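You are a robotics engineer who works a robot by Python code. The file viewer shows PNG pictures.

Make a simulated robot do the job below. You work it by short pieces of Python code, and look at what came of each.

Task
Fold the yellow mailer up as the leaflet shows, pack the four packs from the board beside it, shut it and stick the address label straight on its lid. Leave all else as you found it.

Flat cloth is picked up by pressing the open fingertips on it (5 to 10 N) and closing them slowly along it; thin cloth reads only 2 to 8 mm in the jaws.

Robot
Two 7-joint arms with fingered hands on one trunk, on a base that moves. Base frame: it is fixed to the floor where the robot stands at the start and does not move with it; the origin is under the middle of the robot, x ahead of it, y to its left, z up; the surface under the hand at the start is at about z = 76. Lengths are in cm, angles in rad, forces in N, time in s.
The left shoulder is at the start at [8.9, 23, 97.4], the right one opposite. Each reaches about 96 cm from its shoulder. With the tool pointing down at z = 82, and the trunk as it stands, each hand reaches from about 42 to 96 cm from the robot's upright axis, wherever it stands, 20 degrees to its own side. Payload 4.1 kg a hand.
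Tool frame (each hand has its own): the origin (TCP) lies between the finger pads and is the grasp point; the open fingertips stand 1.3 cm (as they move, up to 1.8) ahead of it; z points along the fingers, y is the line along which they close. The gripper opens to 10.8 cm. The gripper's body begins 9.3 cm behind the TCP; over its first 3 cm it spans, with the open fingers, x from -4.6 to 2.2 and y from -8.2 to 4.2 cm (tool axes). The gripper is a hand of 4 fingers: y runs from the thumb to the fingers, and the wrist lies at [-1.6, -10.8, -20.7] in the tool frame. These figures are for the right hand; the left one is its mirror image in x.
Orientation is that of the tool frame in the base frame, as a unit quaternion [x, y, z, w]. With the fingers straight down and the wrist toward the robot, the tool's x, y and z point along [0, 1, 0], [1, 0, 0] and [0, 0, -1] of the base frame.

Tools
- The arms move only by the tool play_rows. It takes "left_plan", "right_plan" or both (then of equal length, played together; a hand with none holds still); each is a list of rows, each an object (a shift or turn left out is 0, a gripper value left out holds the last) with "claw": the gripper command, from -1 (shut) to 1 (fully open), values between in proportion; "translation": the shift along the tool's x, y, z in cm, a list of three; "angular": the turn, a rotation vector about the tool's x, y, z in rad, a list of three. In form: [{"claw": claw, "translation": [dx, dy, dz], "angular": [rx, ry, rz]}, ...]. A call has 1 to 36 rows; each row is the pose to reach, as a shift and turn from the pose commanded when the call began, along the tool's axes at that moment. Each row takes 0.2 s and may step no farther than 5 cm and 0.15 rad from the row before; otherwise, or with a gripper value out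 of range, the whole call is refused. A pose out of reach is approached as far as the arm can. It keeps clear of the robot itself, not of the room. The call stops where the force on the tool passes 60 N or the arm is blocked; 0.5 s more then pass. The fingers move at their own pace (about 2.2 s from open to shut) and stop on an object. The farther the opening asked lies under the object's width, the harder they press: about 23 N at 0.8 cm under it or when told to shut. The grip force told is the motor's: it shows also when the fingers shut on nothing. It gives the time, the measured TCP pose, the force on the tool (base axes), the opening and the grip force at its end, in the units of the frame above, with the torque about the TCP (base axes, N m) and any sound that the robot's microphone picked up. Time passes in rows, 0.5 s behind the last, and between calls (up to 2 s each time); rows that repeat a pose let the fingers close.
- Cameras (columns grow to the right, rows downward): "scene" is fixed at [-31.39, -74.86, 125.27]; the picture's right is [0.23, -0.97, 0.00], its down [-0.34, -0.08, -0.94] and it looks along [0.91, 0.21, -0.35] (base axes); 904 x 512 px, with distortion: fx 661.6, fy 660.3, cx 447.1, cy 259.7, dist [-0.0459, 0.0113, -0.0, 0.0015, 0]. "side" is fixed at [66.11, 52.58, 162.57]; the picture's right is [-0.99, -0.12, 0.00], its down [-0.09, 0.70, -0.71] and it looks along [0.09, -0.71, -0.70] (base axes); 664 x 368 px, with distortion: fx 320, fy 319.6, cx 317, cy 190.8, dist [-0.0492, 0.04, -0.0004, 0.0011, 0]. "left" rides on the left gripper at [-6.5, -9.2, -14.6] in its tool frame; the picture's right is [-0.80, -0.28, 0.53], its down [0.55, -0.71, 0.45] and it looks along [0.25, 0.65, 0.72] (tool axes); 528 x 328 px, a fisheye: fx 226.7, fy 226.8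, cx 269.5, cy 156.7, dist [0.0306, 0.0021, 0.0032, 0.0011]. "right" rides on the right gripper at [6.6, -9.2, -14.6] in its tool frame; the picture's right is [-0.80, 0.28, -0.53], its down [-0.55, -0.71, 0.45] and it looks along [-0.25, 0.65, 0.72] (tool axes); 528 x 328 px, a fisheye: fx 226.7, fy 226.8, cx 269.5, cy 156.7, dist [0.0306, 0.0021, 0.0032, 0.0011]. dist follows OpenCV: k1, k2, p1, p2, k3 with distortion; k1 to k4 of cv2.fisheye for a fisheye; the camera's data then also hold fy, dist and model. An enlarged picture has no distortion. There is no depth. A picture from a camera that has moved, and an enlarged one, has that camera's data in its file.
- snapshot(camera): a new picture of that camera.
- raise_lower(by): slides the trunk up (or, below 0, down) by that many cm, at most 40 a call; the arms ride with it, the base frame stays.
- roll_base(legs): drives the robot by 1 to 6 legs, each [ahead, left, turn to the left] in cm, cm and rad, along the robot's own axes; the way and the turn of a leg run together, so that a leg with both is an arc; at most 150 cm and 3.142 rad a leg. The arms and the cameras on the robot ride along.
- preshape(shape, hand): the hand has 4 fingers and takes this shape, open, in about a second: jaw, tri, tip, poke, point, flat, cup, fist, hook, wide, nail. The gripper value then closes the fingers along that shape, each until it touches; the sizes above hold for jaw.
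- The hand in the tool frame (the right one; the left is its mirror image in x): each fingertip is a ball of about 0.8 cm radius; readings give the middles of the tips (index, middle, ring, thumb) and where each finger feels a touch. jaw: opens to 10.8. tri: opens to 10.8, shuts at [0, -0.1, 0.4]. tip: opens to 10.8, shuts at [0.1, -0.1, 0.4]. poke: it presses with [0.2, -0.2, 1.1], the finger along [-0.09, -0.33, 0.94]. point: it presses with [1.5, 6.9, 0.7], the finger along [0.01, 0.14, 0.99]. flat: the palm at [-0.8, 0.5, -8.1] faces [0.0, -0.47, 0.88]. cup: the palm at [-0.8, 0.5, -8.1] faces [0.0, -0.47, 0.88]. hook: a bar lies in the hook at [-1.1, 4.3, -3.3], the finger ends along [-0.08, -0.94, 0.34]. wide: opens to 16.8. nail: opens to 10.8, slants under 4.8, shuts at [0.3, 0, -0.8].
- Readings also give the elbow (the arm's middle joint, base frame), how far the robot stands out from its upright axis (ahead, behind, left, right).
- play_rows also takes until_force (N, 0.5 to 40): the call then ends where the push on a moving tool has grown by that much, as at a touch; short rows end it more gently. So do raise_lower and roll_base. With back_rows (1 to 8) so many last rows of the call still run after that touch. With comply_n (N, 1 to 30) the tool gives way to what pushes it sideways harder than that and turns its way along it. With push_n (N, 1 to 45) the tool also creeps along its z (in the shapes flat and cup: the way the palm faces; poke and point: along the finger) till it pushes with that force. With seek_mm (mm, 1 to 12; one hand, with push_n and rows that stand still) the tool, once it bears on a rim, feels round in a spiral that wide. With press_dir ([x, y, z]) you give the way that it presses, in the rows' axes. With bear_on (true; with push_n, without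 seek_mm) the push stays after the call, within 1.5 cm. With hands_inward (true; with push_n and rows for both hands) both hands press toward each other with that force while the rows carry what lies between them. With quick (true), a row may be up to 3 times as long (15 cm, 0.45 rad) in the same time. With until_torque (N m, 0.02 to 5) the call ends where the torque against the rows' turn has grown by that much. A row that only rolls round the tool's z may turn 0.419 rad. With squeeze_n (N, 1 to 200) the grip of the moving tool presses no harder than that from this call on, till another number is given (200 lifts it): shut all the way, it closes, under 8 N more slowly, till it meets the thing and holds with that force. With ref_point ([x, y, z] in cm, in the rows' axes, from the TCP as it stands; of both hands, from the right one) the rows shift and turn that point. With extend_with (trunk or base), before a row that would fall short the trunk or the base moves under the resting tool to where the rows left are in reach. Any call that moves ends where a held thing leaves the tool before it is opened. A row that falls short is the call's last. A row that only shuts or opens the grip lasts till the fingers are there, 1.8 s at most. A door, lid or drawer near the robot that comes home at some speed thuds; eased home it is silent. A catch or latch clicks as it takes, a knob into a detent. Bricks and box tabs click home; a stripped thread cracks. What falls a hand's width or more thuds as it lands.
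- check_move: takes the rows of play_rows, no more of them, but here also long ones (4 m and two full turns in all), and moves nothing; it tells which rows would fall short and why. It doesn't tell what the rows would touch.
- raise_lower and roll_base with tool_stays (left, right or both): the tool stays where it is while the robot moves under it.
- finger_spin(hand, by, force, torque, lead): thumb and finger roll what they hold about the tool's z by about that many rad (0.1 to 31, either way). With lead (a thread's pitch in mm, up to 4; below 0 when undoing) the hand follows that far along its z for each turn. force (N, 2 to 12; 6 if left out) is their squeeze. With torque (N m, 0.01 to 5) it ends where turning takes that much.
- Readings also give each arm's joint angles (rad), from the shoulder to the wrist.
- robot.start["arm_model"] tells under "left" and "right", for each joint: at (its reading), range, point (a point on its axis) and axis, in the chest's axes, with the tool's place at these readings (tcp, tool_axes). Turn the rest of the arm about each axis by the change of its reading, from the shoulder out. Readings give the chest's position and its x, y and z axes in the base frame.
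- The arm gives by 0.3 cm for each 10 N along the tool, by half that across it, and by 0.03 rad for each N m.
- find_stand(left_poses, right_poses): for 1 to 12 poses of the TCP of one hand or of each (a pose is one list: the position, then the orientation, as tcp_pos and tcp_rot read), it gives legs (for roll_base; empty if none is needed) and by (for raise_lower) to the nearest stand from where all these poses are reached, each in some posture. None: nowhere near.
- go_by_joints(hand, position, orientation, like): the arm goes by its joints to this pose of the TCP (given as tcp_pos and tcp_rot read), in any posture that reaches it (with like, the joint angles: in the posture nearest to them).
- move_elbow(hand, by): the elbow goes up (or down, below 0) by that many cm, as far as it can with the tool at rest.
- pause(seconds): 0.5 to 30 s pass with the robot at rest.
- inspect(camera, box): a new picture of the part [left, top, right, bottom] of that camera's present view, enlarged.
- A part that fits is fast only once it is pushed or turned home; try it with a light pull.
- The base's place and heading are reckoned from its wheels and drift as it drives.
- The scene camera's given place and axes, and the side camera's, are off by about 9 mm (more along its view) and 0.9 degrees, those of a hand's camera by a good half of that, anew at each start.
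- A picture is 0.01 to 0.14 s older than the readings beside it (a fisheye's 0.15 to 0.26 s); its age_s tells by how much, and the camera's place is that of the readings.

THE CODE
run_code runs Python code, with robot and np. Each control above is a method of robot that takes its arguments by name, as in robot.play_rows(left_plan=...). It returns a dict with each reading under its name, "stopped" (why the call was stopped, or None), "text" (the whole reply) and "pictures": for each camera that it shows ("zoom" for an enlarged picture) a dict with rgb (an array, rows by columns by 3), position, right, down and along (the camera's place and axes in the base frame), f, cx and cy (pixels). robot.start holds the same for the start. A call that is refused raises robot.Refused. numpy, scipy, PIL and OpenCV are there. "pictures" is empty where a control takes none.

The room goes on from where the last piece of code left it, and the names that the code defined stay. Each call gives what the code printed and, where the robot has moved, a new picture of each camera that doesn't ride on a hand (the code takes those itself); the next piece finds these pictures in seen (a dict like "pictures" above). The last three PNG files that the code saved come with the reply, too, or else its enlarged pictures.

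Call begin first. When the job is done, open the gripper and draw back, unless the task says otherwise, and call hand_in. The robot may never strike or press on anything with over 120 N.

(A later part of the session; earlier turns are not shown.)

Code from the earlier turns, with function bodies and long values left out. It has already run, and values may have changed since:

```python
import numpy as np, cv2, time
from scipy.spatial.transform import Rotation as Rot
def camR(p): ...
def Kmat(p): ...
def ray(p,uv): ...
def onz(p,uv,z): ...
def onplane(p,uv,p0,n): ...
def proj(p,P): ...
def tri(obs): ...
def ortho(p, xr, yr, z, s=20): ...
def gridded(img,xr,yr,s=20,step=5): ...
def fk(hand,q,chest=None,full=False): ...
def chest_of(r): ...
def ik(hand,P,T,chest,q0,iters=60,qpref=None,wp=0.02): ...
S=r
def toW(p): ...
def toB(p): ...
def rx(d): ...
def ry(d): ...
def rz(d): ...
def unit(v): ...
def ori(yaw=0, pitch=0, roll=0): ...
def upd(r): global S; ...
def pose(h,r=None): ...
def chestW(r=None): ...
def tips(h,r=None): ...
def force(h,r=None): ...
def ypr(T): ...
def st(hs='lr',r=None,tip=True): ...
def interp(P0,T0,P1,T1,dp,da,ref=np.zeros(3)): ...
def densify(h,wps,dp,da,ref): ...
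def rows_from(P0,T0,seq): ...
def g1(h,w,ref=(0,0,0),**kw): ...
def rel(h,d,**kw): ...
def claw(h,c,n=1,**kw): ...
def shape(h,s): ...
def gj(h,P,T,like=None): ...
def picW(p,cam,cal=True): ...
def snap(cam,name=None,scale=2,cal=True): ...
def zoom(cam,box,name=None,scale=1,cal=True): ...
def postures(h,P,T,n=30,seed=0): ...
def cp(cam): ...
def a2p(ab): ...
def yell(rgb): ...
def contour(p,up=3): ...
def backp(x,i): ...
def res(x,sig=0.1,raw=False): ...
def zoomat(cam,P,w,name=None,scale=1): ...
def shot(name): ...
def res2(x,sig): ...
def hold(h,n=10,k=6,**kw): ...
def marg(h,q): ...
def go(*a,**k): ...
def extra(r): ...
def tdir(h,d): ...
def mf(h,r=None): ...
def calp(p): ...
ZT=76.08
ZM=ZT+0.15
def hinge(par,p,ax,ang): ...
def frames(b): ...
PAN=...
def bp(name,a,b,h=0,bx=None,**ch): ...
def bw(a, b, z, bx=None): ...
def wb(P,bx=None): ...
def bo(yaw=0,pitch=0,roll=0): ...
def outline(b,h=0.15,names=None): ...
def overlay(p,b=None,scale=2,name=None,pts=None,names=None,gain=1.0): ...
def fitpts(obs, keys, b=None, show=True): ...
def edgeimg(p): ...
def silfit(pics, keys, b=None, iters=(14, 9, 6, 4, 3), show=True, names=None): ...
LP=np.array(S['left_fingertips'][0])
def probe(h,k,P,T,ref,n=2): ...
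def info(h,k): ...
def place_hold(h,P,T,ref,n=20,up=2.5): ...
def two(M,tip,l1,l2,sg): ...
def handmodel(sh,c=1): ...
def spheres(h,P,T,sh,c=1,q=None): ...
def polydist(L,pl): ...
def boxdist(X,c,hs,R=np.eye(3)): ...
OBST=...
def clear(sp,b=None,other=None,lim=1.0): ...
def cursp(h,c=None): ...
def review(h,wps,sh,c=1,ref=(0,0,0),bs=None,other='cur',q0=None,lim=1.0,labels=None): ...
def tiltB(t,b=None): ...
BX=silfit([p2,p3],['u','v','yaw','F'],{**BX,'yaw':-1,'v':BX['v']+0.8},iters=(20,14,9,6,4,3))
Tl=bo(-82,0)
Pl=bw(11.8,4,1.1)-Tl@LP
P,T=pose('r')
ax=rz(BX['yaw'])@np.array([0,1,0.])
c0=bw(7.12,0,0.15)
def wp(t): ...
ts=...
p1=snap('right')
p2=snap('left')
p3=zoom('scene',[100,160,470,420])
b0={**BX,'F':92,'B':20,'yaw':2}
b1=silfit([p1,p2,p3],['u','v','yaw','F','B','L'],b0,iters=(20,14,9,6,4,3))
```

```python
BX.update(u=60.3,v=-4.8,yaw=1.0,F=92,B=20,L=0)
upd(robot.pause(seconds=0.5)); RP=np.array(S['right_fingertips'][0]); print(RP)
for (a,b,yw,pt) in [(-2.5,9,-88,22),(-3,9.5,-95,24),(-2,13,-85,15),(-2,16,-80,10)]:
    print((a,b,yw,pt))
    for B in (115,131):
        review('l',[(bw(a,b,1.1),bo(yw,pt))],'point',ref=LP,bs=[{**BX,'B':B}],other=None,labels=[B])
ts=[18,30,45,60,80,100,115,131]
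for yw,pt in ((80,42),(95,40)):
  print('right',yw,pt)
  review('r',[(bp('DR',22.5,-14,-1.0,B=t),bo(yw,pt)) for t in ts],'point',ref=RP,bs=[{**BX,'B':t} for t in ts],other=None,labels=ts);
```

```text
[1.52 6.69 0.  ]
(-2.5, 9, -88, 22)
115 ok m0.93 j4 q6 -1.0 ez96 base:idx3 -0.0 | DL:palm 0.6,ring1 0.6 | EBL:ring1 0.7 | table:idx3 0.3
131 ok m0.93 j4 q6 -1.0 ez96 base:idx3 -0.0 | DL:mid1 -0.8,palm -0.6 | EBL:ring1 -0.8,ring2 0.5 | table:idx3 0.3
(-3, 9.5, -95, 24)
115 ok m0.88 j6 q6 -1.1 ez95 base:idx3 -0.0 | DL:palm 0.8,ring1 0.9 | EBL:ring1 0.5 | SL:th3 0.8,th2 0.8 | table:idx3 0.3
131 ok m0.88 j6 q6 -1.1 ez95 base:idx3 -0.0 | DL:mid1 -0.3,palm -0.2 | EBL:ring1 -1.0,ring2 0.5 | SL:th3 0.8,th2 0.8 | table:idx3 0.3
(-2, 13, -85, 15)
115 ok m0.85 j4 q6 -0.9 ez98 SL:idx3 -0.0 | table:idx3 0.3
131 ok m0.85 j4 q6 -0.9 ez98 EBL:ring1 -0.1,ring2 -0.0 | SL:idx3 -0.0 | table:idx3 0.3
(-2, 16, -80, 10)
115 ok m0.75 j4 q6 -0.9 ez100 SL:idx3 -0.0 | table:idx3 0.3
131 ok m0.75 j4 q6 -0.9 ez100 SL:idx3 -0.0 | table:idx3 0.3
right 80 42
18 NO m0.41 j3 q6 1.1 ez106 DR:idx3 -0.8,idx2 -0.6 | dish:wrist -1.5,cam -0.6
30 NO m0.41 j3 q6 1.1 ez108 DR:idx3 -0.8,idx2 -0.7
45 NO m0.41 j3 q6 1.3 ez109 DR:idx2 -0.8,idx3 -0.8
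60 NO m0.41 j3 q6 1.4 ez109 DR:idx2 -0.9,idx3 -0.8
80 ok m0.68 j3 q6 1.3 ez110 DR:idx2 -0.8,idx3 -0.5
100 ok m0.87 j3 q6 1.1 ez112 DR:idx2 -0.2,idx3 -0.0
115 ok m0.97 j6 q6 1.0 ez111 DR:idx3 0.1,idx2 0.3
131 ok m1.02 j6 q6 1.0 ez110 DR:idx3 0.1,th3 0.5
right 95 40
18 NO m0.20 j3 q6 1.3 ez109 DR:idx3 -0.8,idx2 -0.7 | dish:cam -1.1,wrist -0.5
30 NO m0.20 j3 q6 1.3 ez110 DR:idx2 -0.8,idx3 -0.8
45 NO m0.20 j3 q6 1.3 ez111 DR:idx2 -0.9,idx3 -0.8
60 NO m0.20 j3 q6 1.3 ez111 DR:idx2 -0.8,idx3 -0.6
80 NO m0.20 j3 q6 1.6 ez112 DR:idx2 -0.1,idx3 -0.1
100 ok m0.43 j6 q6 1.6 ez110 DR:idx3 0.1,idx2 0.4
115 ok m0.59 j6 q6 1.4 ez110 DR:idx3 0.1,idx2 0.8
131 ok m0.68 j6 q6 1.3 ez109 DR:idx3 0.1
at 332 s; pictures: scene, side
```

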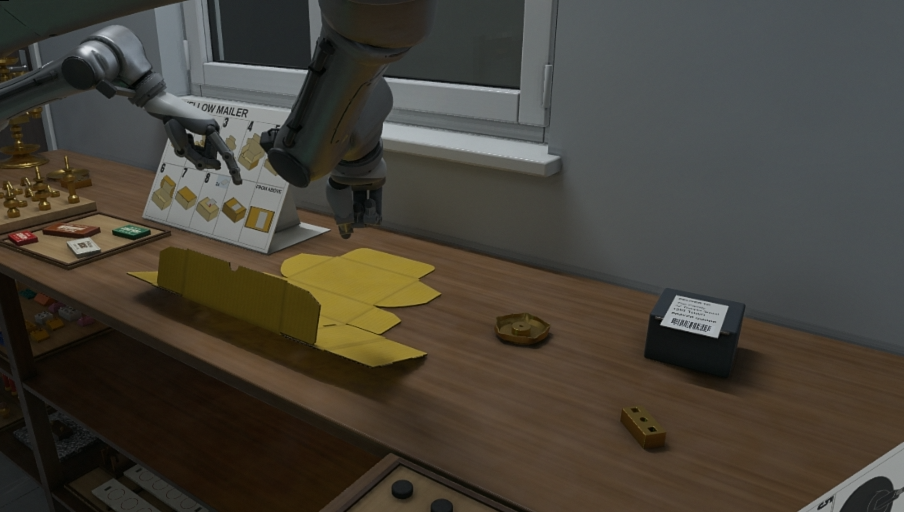

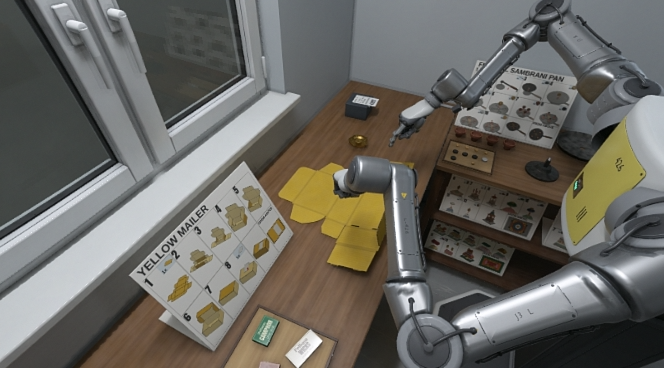

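```python
def mind(sp,b,skip=()):
    X,Rr,N=sp;fr=frames(b);best=(99,'')
    for k,pl in PAN.items():
        if k in skip: continue
        d=polydist((X-fr[k][1])@fr[k][0],pl)-Rr;j=d.argmin()
        if d[j]<best[0]:best=(d[j],k+':'+N[j])
    return best
out=[]
for a in (-3,-3.7,-4.4):
  for b in (9.5,10.2):
    for yw in (-75,-82,-90):
      for pt in (15,24):
        for rl in (0,-15,15):
          T=bo(yw,pt,rl);sp=spheres('l',bw(a,b,1.1)-T@LP,T,'point')
          d=mind(sp,{**BX,'B':133},('base','SL','RL','IL'));low=(sp[0][:,2]-sp[1]-ZT-0.3)[[n!='idx3' for n in sp[2]]].min()
          out.append((round(min(d[0],low+0.3),2),a,b,yw,pt,rl,d[1],round(low,1)))
for o in sorted(out)[::-1][:6]:print(o)
path=[(18,45,38),(30,45,38),(45,50,38),(60,60,40),(80,78,42),(100,86,42),(115,86,40),(131,86,38)]
review('r',[(bp('DR',22.5,-14.3,-1.0,B=t),bo(yw,pt)) for t,yw,pt in path],'point',ref=RP,bs=[{**BX,'B':t[0]} for t in path],other=None,labels=[t[0] for t in path]);
```

```text
(np.float64(0.55), -3.7, 10.2, -75, 24, 0, 'EFL:th2', np.float64(0.8))
(np.float64(0.52), -3, 10.2, -75, 24, 0, 'DL:palm', np.float64(0.8))
(np.float64(0.5), -4.4, 10.2, -82, 24, 0, 'DL:palm', np.float64(0.8))
(np.float64(0.41), -3.7, 10.2, -82, 24, 0, 'DL:palm', np.float64(0.8))
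(np.float64(0.38), -3, 10.2, -75, 24, -15, 'EBL:ring1', np.float64(0.1))
(np.float64(0.38), -3.7, 10.2, -75, 24, -15, 'EFL:th2', np.float64(0.1))
18 ok m0.74 j4 q6 0.6 ez100 DR:idx3 -0.8,idx2 -0.2 | table:fore 0.6
30 ok m0.95 j4 q6 0.5 ez101 DR:idx3 -0.8,idx2 -0.1
45 ok m1.04 j4 q6 0.5 ez104 DR:idx3 -0.8,idx2 -0.2
60 ok m0.97 j4 q6 0.8 ez106 DR:idx3 -0.8,idx2 -0.6
80 ok m0.69 j4 q6 1.3 ez106 DR:idx2 -0.8,idx3 -0.6
100 ok m0.68 j6 q6 1.3 ez107 DR:idx3 0.1,idx2 0.2
115 ok m0.81 j6 q6 1.2 ez108 DR:idx3 0.1,idx2 0.5
131 ok m0.90 j6 q6 1.1 ez108 DR:idx3 0.1,idx2 0.9
at 332 s; pictures: none, as the robot has not moved
```

```python
Tl=bo(-77,22)
go(l=[(bw(-1,10,16),bo(-70,15)),(bw(-2.0,10,7),Tl)],lref=LP,dp=2)
go(l=[(bw(-2.5,10,4.5),Tl),(bw(-3.4,10,2.2),Tl)],lref=LP,dp=0.6)
go(l=(bw(-3.4,10,0.3),Tl),lref=LP,dp=0.3,until_force=2.5)
hold('l',18,10,press_dir=tdir('l',[0,0,-1])); st('l')
p1=snap('right');p2=snap('left');p3=zoom('scene',[100,160,470,420])
b1=silfit([p1,p3],['u','v','yaw','F','B','L'],BX,iters=(20,14,9,6,4,3))
overlay(p3,b1,1.4,'a.png');overlay(p1,b1,2,'b.png');
```

```text
l P [56.8  11.45 74.07] ypr [-76.2  23.1  -0. ] F [-0.9  1.9 19.5] w 0.0 gf 0.1 point q [ 0.41  0.72 -0.68  1.75  1.57 -0.79 -0.9 ] elb [25. 47. 94.]
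   tips [[56.89, 5.05, 76.87], [57.1, 14.73, 79.44], [58.53, 15.56, 79.97], [56.21, 9.17, 78.22]]
   >> None ['left_mean force: [-0.71, 3.1, 15.09]', 'left_touch: [[-1.55, 6.7, 0.39], -, -, [-0.75, 0.69, -2.35]]', 'right_mean force: [0.14, -0.15, -0.06]']
{'u': 59.59, 'v': -4.78, 'yaw': 0.69, 'F': 78.92, 'B': 19.3, 'L': -1.85} n 654 med 0.107
at 342 s; pictures: scene, side, a.png, b.png
```

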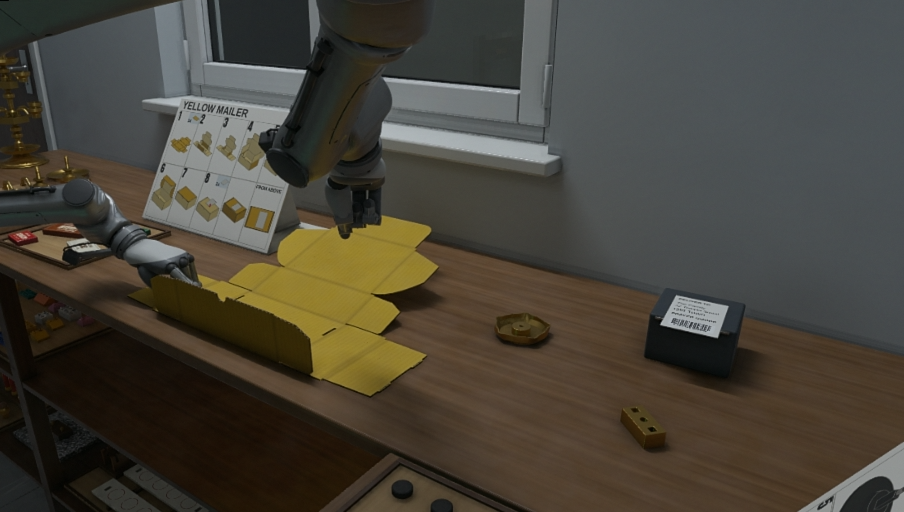

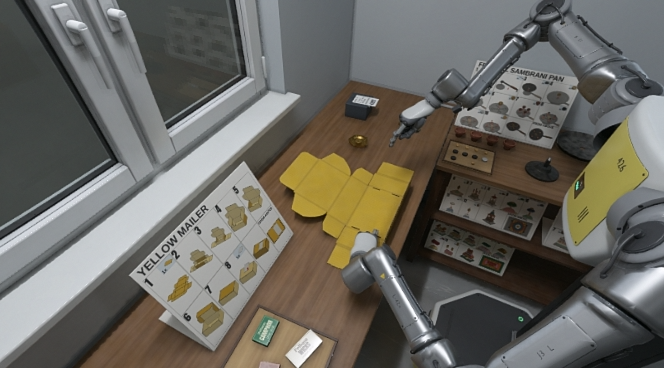

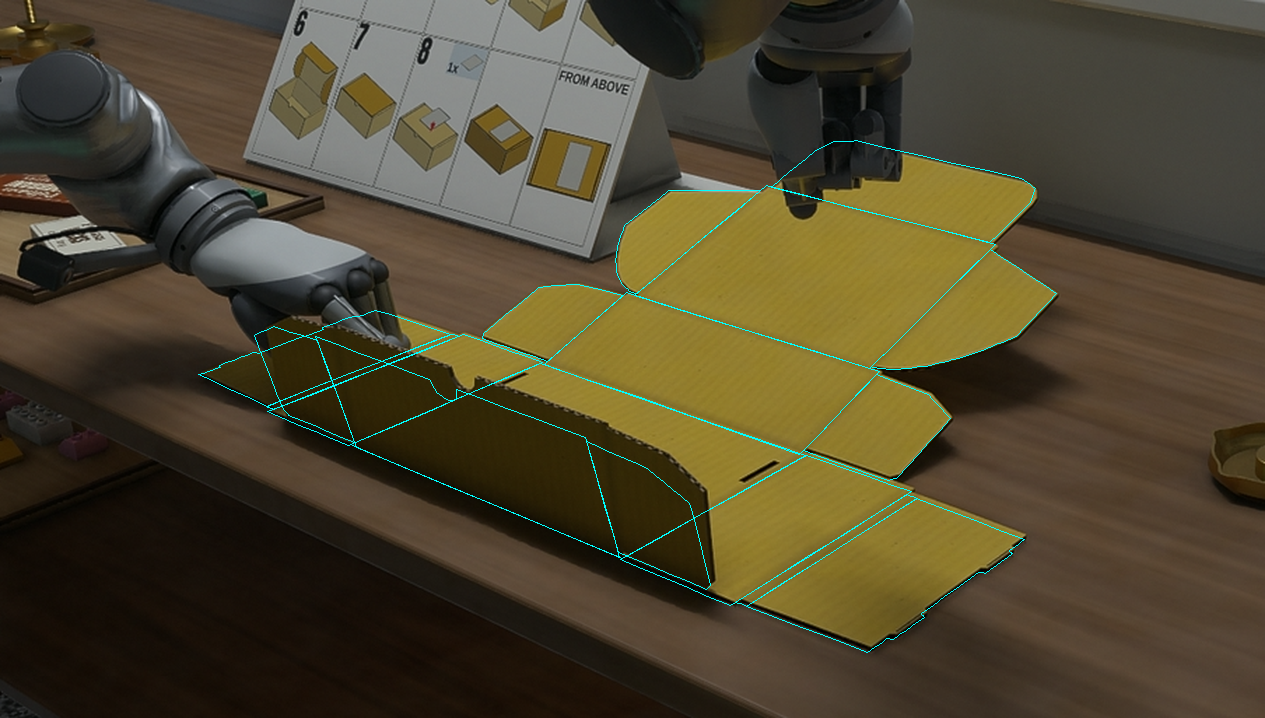

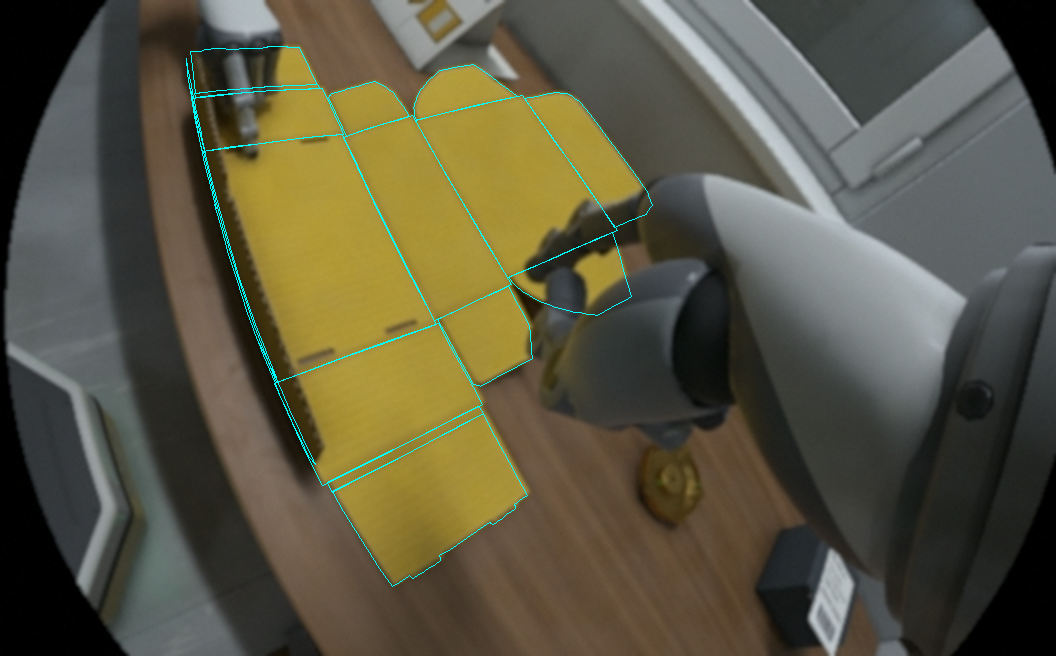

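```python
BX.update(u=59.8,v=-4.75,yaw=0.7,B=19,L=-1.5,F=92)
path=[(16,42,28),(30,45,30),(45,50,33),(60,60,36),(80,76,38),(100,84,38),(115,84,36),(131,84,34)]
def wpB(t,yw,pt,b=-14.3): return (bp('DR',22.5,b,-1.0,B=t,L=0),bo(yw,pt))
T0=bo(42,28); d0=rz(42)@np.array([1,0,0.])
pre=wpB(12,42,28)[0]-d0*6
W=[(pre+[0,0,8],T0),(pre,T0),(wpB(12,42,28)[0],T0)]
review('r',W+[wpB(*p) for p in path],'point',ref=RP,bs=[BX]*3+[{**BX,'B':t[0]+3,'L':0} for t in path],labels=['a','b','c']+[t[0] for t in path]);
go(r=W+[wpB(*p) for p in path],rref=RP,check=True);
```

```text
a ok m1.13 j4 q6 0.2 ez110 
b ok m1.13 j4 q6 0.3 ez104 
c ok m0.94 j4 q6 0.4 ez103 DR:idx2 -0.9,idx3 -0.3
16 ok m0.99 j4 q6 0.3 ez104 DR:idx3 -0.8,idx2 -0.8
30 ok m1.07 j4 q6 0.4 ez106 DR:idx2 -0.8,idx3 -0.8
45 ok m1.13 j4 q6 0.5 ez107 DR:idx2 -0.8,idx3 -0.8
60 ok m1.06 j4 q6 0.7 ez109 DR:idx2 -0.9,idx3 -0.6
80 ok m0.88 j4 q6 1.1 ez109 DR:idx2 -0.2,idx1 0.1
100 ok m0.82 j6 q6 1.2 ez110 DR:idx3 0.9
115 ok m0.93 j6 q6 1.1 ez110 DR:idx3 0.9
131 ok m1.02 j6 q6 1.0 ez110 DR:idx3 0.9
every row is in reach
right fingertips at the last pose, as now bent (base frame): [[47.4, -38.1, 88.5], [45.6, -47.9, 89.3], [46.8, -49.1, 89.8], [45.9, -42.1, 89.1]]
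at 342 s; pictures: scene, side
```

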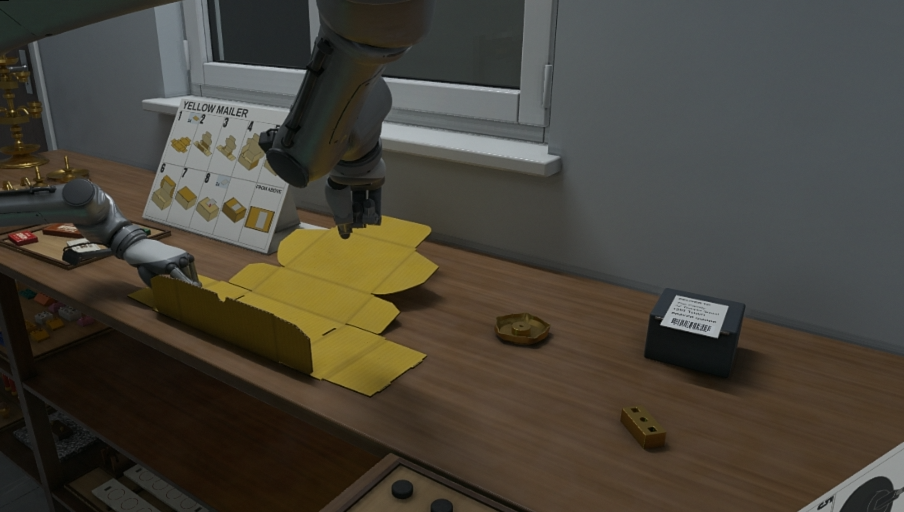

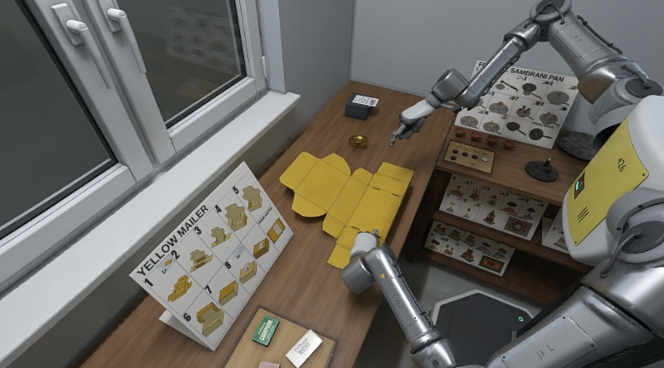

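```python
go(r=[(pre+[-2,0,14],T0)],rref=RP,dp=2.5,da=0.07); st('r',tip=False); print(clear(cursp('r'),lim=3))
go(r=W[:2],rref=RP,dp=1.5); st('r',tip=False); print(clear(cursp('r'),lim=3))
go(r=W[2:],rref=RP,dp=0.7); info('r',0)
zoom('scene',[200,160,520,400],'a.png',1.3)
go(r=[wpB(*p) for p in path[:2]],rref=RP,dp=0.7,hold=2); info('r',0)
go(r=[wpB(*p) for p in path[2:4]],rref=RP,dp=0.7,da=0.05,hold=2); info('r',0); st('r',tip=False)
snap('right','b.png'); zoom('side',[240,110,440,290],'c.png',1.8);
```

```text
r P [ 72.43 -27.92  89.31] ypr [42.6 28.1  0.1] F [ 0.1 -0.7  0. ] w 10.38 gf 0.1 point q [ 0.91  1.19 -1.38  1.59  0.38  0.13  0.97] elb [ 30. -55. 114.]
   >> None ['left_touch: [[-1.49, 6.66, 0.38], -, -, [-0.69, 0.62, -2.23]]']

r P [ 74.62 -27.93  75.29] ypr [42.6 28.1  0.1] F [-0.3  0.2  0. ] w 10.38 gf 0.1 point q [ 0.78  0.92 -1.36  1.18  0.4   0.31  0.81] elb [ 32. -49. 104.]
   >> None ['left_touch: [[-1.54, 6.61, 0.4], -, -, [-0.68, 0.64, -2.29]]']
DR:idx3 2.1,idx2 2.8 | table:idx3 1.6,mid3 1.9 | dish:ring3 1.7,ring2 1.8
tip [ 22.58 -14.24   2.34] F [-1.1 -1.3 -0.8] other [-0.3  1.3 15.7] c [-0.52 -0.03  1.53] 
tip [ 20.89 -14.28   6.97] F [ 0.1 -1.5 -1.2] other [ 2.1  1.7 17.3] c [-0.11  0.24  1.01] 
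tip [ 15.85 -14.22  13.08] F [ 1.3 -0.5 -0.8] other [ 2.2  1.2 18. ] c [-0.21  0.53  0.69] 
r P [ 74.51 -24.31  85.07] ypr [60.9 36.1  0.1] F [ 0.8 -0.9 -0.6] w 0.02 gf 0.0 point q [ 0.97  0.97 -1.54  1.13  0.33  0.71  0.93] elb [ 35. -49. 110.]
   >> None ['left_mean force: [2.46, 0.31, 17.99]', 'left_touch: [[-1.54, 6.5, 0.46], -, -, [-0.6, 0.57, -2.43]]', 'right_mean force: [1.06, -0.88, -0.85]', 'right_touch: [[1.99, 7.53, -0.41], -, -, -]']
at 355 s; pictures: scene, side, a.png, b.png, c.png
```

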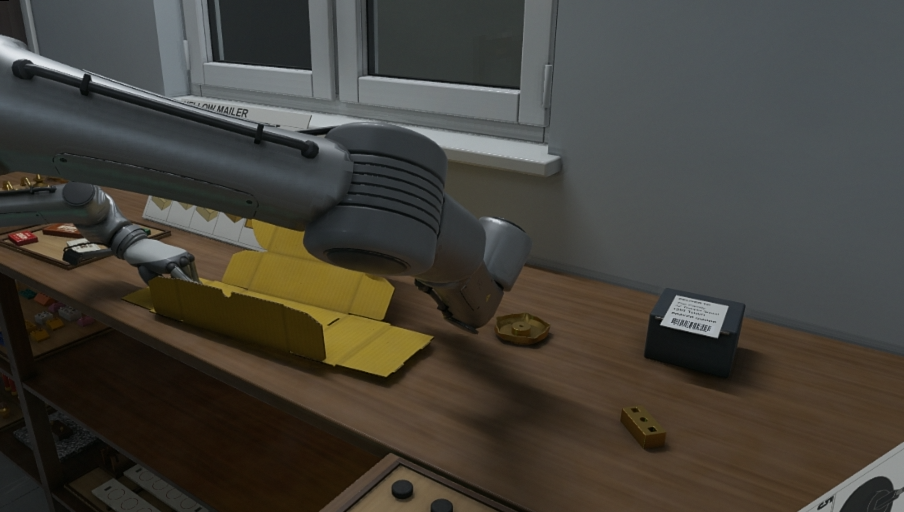

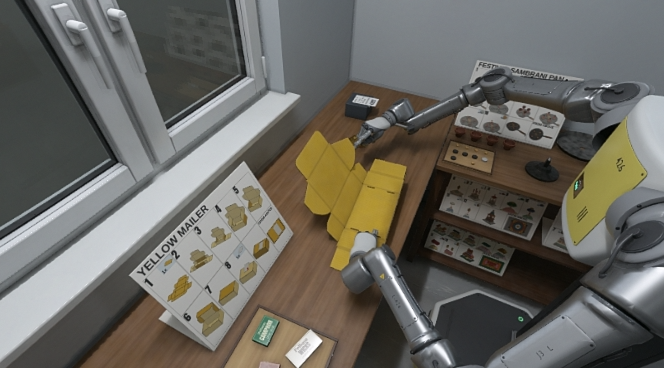

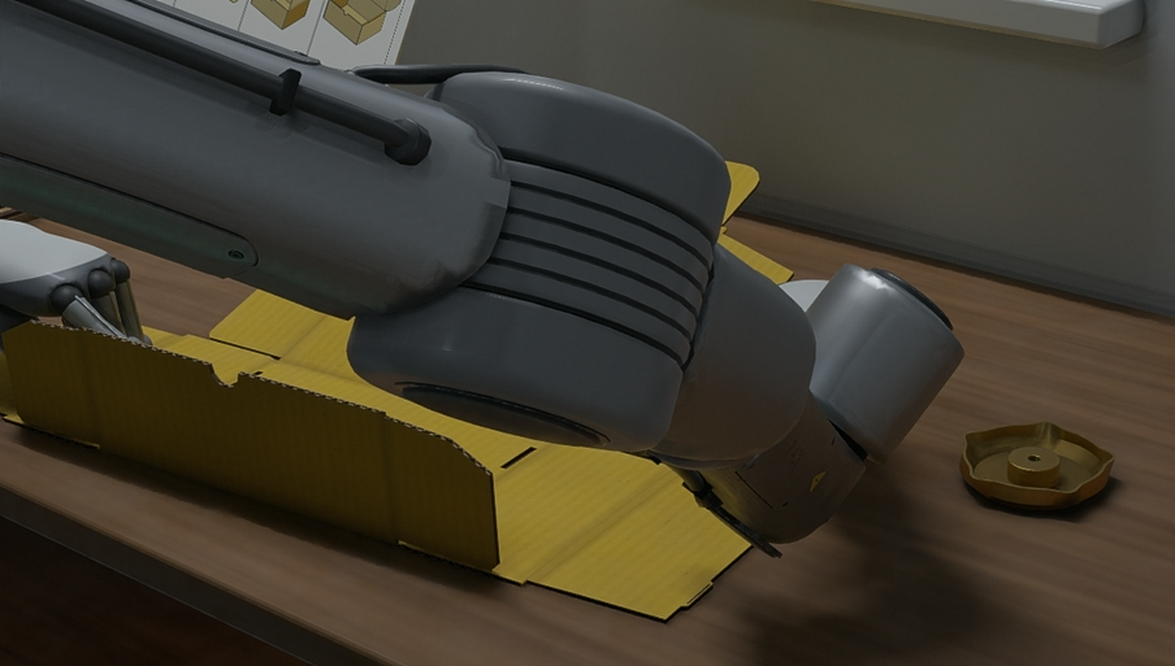

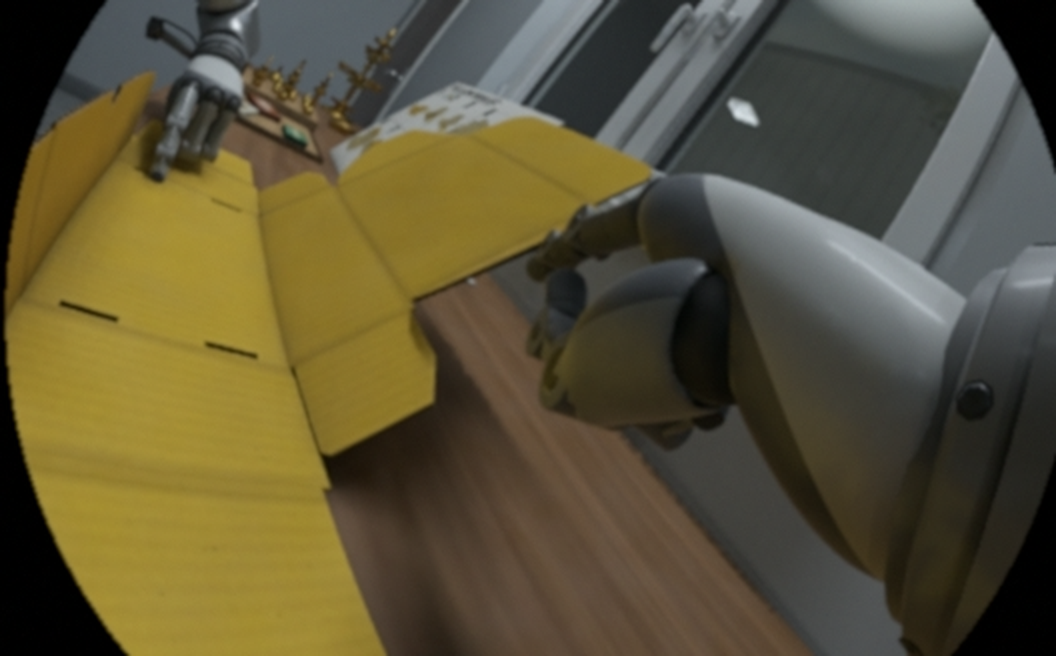

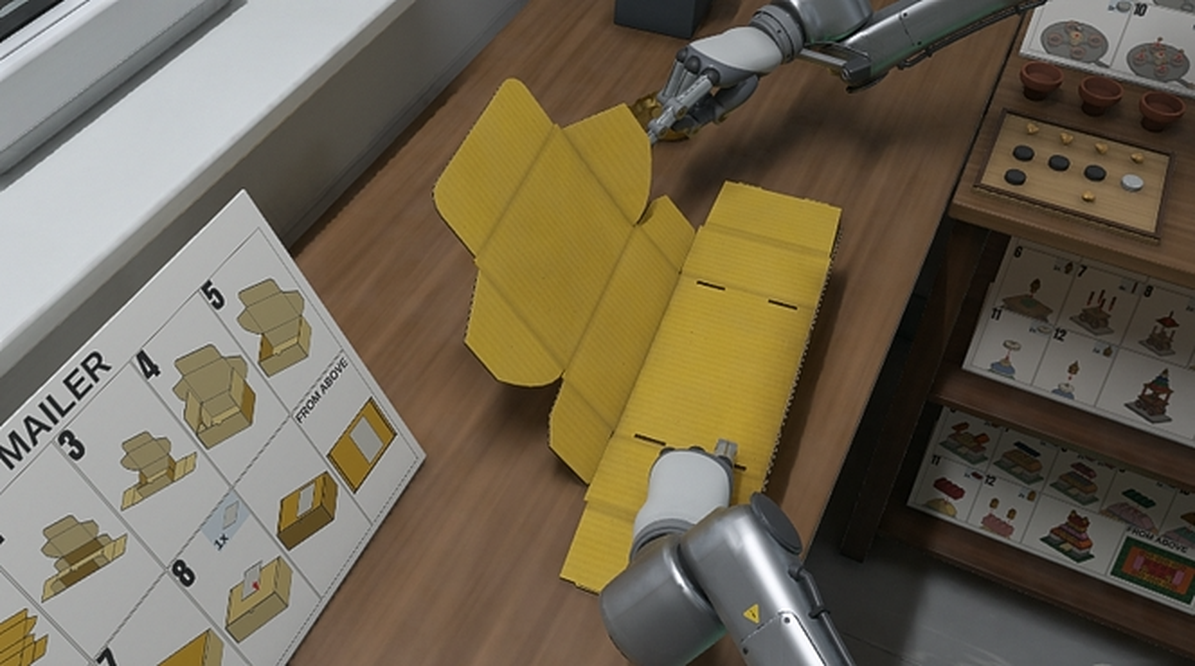

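```python
p1=snap('right');p3=zoom('scene',[100,160,470,420]);p4=zoom('side',[240,110,440,290])
k=1/1.8
obs=[(p4,(561*k,578*k),'IL',6.55,27.42),(p4,(727*k,181*k),'IR',6.55,-27.42),(p4,(841*k,208*k),'IR',-6.55,-27.42),(p4,(711*k,286*k),'base',3.75,-10.67),(p4,(783*k,304*k),'base',-3.75,-10.67),(p4,(650*k,439*k),'base',3.75,10.67),
(p4,(557*k,125*k),'L',28.74,-10.2),(p4,(476*k,262*k),'L',28.74,10.2),(p4,(562*k,375*k),'L',14.92,10.2),(p4,(638*k,224*k),'L',14.92,-10.2),(p4,(626*k,103*k),'DR',25.65,-17.1),(p4,(466*k,343*k),'DL',25.65,17.1),
(p1,(44.5,155.5),'base',-3.75,-10.67),(p1,(116,175),'base',3.75,-10.67),(p1,(113,102.5),'base',3.75,10.67),(p1,(207,151),'L',14.92,-10.2),(p1,(167,92),'L',14.92,10.2)]
b1=fitpts(obs,['u','v','z','yaw','roll','pitch','B','L','DR'],{**BX,'B':55})
overlay(p4,b1,1.8,'a.png',pts=tips('r'));overlay(p1,b1,2,'b.png');overlay(p3,b1,1.3,'c.png');
```

```text
{'u': 60.7, 'v': -4.23, 'z': 76.72, 'yaw': 6.01, 'roll': -1.88, 'pitch': -0.89, 'B': 46.02, 'L': 4.64, 'DR': 39.24} res [-0.03  0.25 -0.09 -0.16  0.05  0.05  0.06 -0.12 -0.    0.05  0.14  0.07  0.   -0.13 -0.06 -0.03  0.45 -0.46 -0.36  0.3   0.02 -0.07 -0.05 -0.05  0.17  0.02
 -0.01 -0.1   0.08  0.01 -0.4  -0.05  0.19  0.39]
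at 355 s; pictures: a.png, b.png, c.png
```

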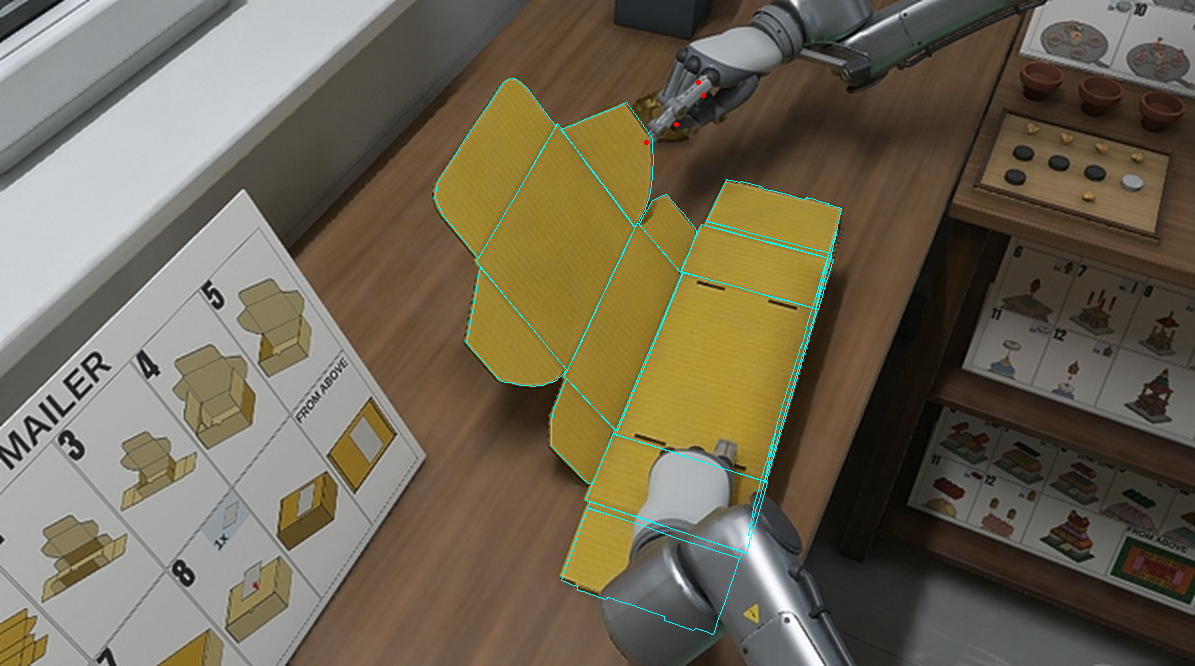

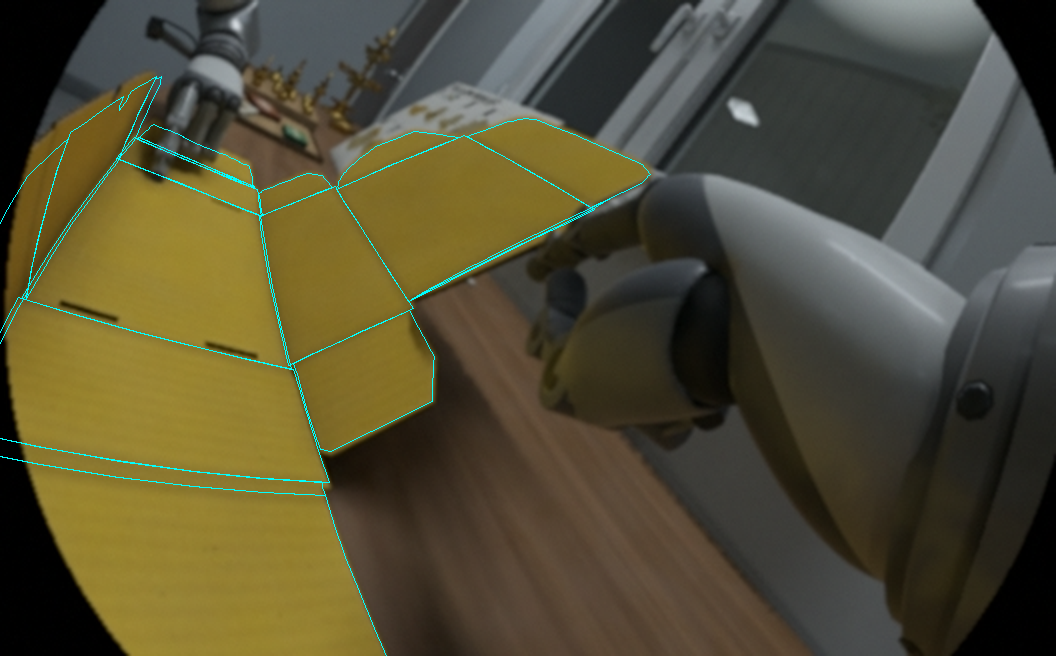

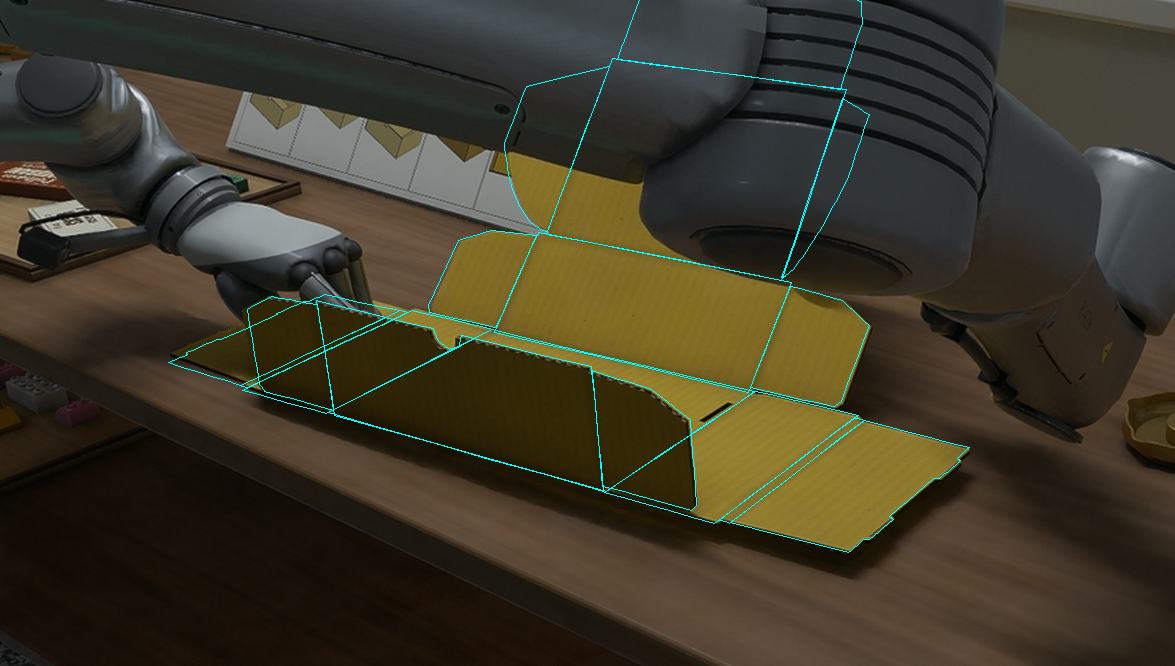

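```python
go(r=[wpB(*p) for p in [(45,50,33),(30,45,30),(18,45,30)]],rref=RP,dp=1)
P,T=pose('r'); go(r=[(P-d0*5+[0,0,0.5],T),(P-d0*9+[0,0,10],T)],dp=1.5)
p1=snap('right');p3=zoom('scene',[100,160,470,420]);p4=zoom('side',[240,110,440,290])
b2=silfit([p1,p4],['u','v','yaw','B','L','DR'],{**b1,'z':ZM,'roll':0,'pitch':0,'B':22,'L':0,'DR':18},iters=(20,14,9,6,4,3))
BX=b2
Tl=bo(-82,5)
go(l=[(bw(-3,10,4),bo(-80,15)),(bw(-2.0,3,6),Tl)],lref=LP,dp=1.5)
go(l=[(bw(-2.0,3,2.2),Tl)],lref=LP,dp=0.6)
go(l=(bw(-2.0,3,0.3),Tl),lref=LP,dp=0.3,until_force=2.5)
hold('l',20,10,press_dir=tdir('l',[0,0,-1])); st('l')
p1=snap('right');p3=zoom('scene',[100,160,470,420]);p4=zoom('side',[240,110,440,290])
b2=silfit([p1,p4],['u','v','yaw','B','L','DR'],BX,iters=(20,14,9,6,4,3))
overlay(p4,b2,1.8,'a.png');overlay(p1,b2,2,'b.png');
```

```text
{'u': 61.13, 'v': -4.38, 'yaw': 5.87, 'B': 24.75, 'L': -3.1, 'DR': 16.21} n 549 med 0.095
l P [58.56  5.11 75.73] ypr [-76.3   7.7  -0.3] F [-1.1  4.9 19.1] w 0.01 gf 0.0 point q [ 0.62  0.62 -0.86  1.77  1.18 -0.94 -0.43] elb [31. 42. 96.]
   tips [[58.68, -1.94, 76.78], [59.26, 6.91, 81.73], [60.74, 7.59, 82.35], [58.23, 1.94, 79.15]]
   >> None ['left_mean force: [0.95, 5.16, 15.92]', 'left_touch: [[-1.63, 6.95, 0.4], -, -, -]', 'right_mean force: [-0.07, 0.01, -0.02]']
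{'u': 60.54, 'v': -4.32, 'yaw': 5.98, 'B': 22.23, 'L': -1.41, 'DR': 14.83} n 657 med 0.133
at 369 s; pictures: scene, side, a.png, b.png
```

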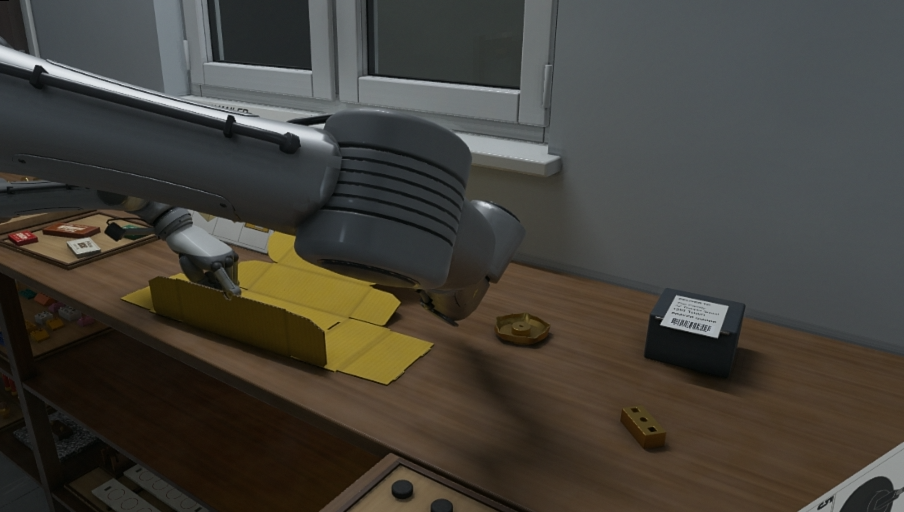

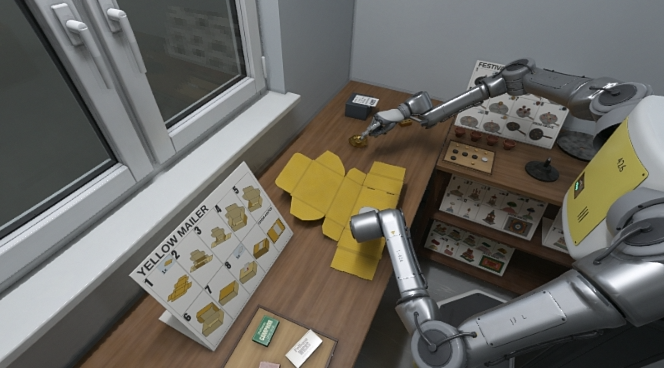

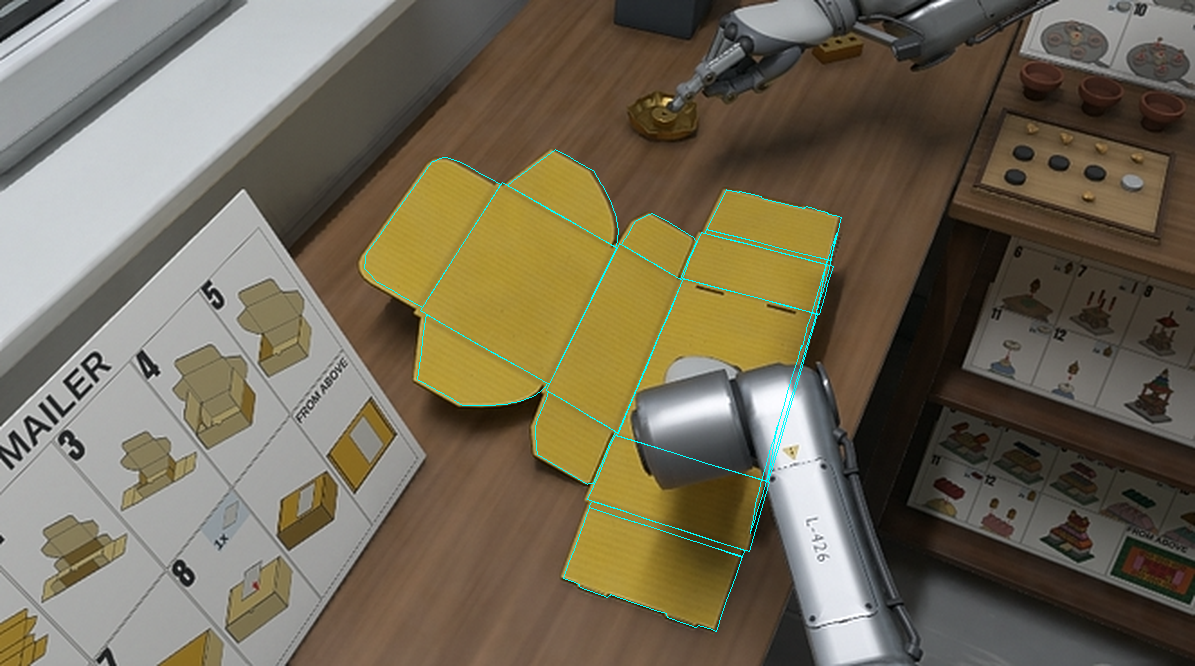

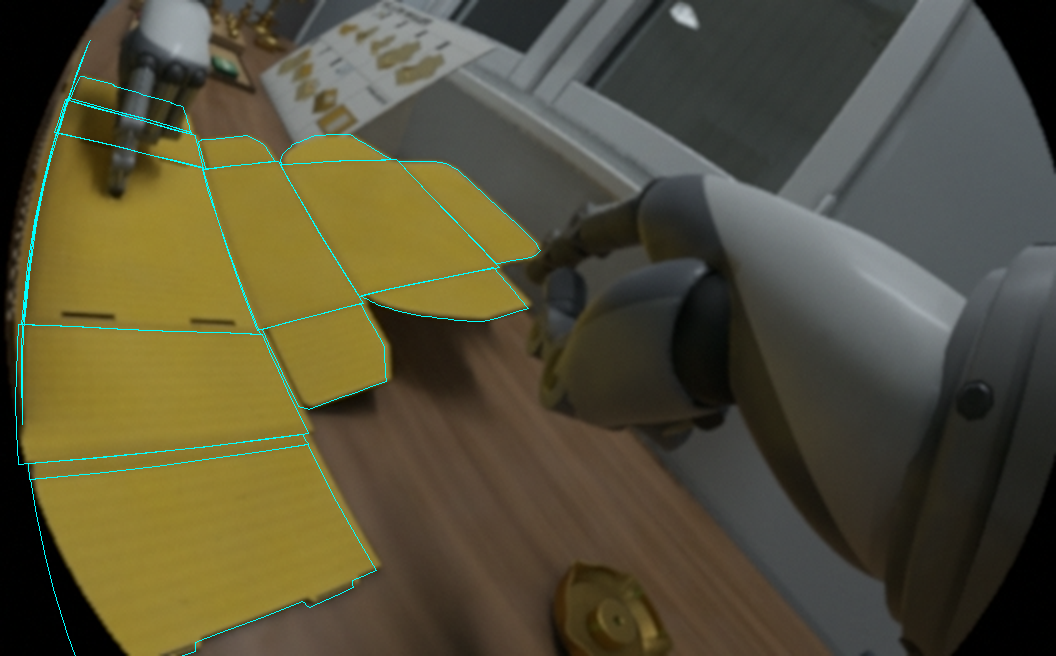

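```python
BX=b2; BX.update(u=60.75,yaw=6.0)
def pdist(sp,b,k):
    fr=frames(b)[k]; d=polydist((sp[0]-fr[1])@fr[0],PAN[k])-sp[1]; return d.min()
def needD(sp,b,k='DR'):
    for d in range(75,-5,-5):
        if pdist(sp,{**b,k:d},k)<0: return d+5
    return 0
q0=np.array(S['right_joint angles']);ch=chestW()
for B in (22,40,60,80,100):
    out=[]
    for a in (23,26):
      for yw in (40,50,60,70,80,90):
        for pt in (25,35,45):
            b={**BX,'B':B,'L':3};T=bo(yw,pt);P=bp('L',a,-8.3,-1.0,b)-T@RP
            q,ep,ea,pts=ik('right',P,T,ch,q0,30)
            if ep>0.2 or q[3]<0.65: continue
            sp=spheres('r',P,T,'point',1,q)
            m=min(mind(sp,b,('DR','L'))[0],(sp[0][:,2]-sp[1]-ZT).min(),(boxdist(sp[0],*OBST['dish'])-sp[1]).min()-1)
            if m<0.8 or pdist(sp,b,'L')<-0.5: continue
            out.append((needD(sp,b),a,yw,pt,round(float(m),1),round(float(q[3]),2)))
    print(B,sorted(out)[:7])
```

```text
22 []
40 []
60 []
80 []
100 [(0, 23, 90, 25, 2.3, 0.9), (0, 23, 90, 35, 3.0, 0.77), (0, 26, 90, 35, 0.8, 0.9), (5, 26, 90, 45, 1.1, 0.77), (10, 23, 80, 25, 2.0, 1.17), (15, 23, 80, 35, 2.6, 1.09), (15, 23, 80, 45, 3.3, 0.98)]
at 369 s; pictures: none, as the robot has not moved
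```

```python
def ev(B,pan,a,bb,yw,pt,rl=0,dz=0,h=-1.0):
    b={**BX,'B':B,'L':3,'DR':15};T=bo(yw,pt,rl);P=bp(pan,a,bb,h,b)-T@RP
    q,ep,ea,pts=ik('right',P,T,(ch[0]+[0,0,dz],ch[1]),q0,30)
    sp=spheres('r',P,T,'point',1,q if dz==0 else None)
    print(B,pan,a,yw,pt,rl,'ep %.1f q4 %.2f'%(ep,q[3]),'needD',needD(sp,b),clear(sp,b))
for B in (22,50,80):
    for yw,pt in ((45,35),(60,35)): ev(B,'L',25,-8.3,yw,pt)
    for yw,pt in ((25,30),(40,30),(55,30)): ev(B,'T',31.5,-8,yw,pt)
```

```text
22 L 25 45 35 0 ep 0.0 q4 0.65 needD 80 L:idx3 -0.8,idx2 -0.1 | DR:th2 -1.2,th3 -1.0
22 L 25 60 35 0 ep 3.5 q4 0.56 needD 80 L:idx3 -0.8,idx2 -0.3 | DR:mid1 -1.0,th3 -0.7
22 T 31.5 25 30 0 ep 0.0 q4 0.96 needD 80 L:th3 0.4,th2 0.9 | T:idx3 -0.8,idx2 0.1 | DR:mid3 -0.4,mid2 -0.4
22 T 31.5 40 30 0 ep 0.0 q4 0.35 needD 60 L:th3 0.5 | T:idx3 -0.8,idx2 0.0 | DR:th3 -0.5,th2 -0.5
22 T 31.5 55 30 0 ep 4.5 q4 0.56 needD 25 T:idx3 -0.8,idx2 -0.1 | DR:th1 -0.1,th2 -0.1
50 L 25 45 35 0 ep 0.0 q4 1.24 needD 80 L:idx3 -0.8,idx2 -0.2 | DR:mid2 -0.9,mid1 -0.9
50 L 25 60 35 0 ep 0.0 q4 0.75 needD 80 L:idx3 -0.8,idx2 -0.4 | DR:th2 -1.0,th3 -1.0
50 T 31.5 25 30 0 ep 0.0 q4 1.52 needD 80 T:idx3 -0.8,idx2 0.1
50 T 31.5 40 30 0 ep 0.0 q4 1.28 needD 0 T:idx3 -0.8,idx2 -0.1
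50 T 31.5 55 30 0 ep 0.0 q4 0.82 needD 0 T:idx3 -0.8,idx2 -0.3
80 L 25 45 35 0 ep 0.0 q4 1.67 needD 80 L:idx3 -0.8,idx2 -0.7 | DR:mid1 -1.0,mid2 -0.9
80 L 25 60 35 0 ep 0.0 q4 1.36 needD 80 L:idx2 -0.9,idx3 -0.8 | T:idx2 1.0 | DR:idx2 -0.7,th3 -0.7
80 T 31.5 25 30 0 ep 0.0 q4 2.00 needD 0 T:idx3 -0.8,idx2 -0.5
80 T 31.5 40 30 0 ep 0.0 q4 1.83 needD 0 T:idx3 -0.8,idx2 -0.7
80 T 31.5 55 30 0 ep 0.0 q4 1.54 needD 0 T:idx2 -0.8,idx3 -0.8
at 369 s; pictures: none, as the robot has not moved
```

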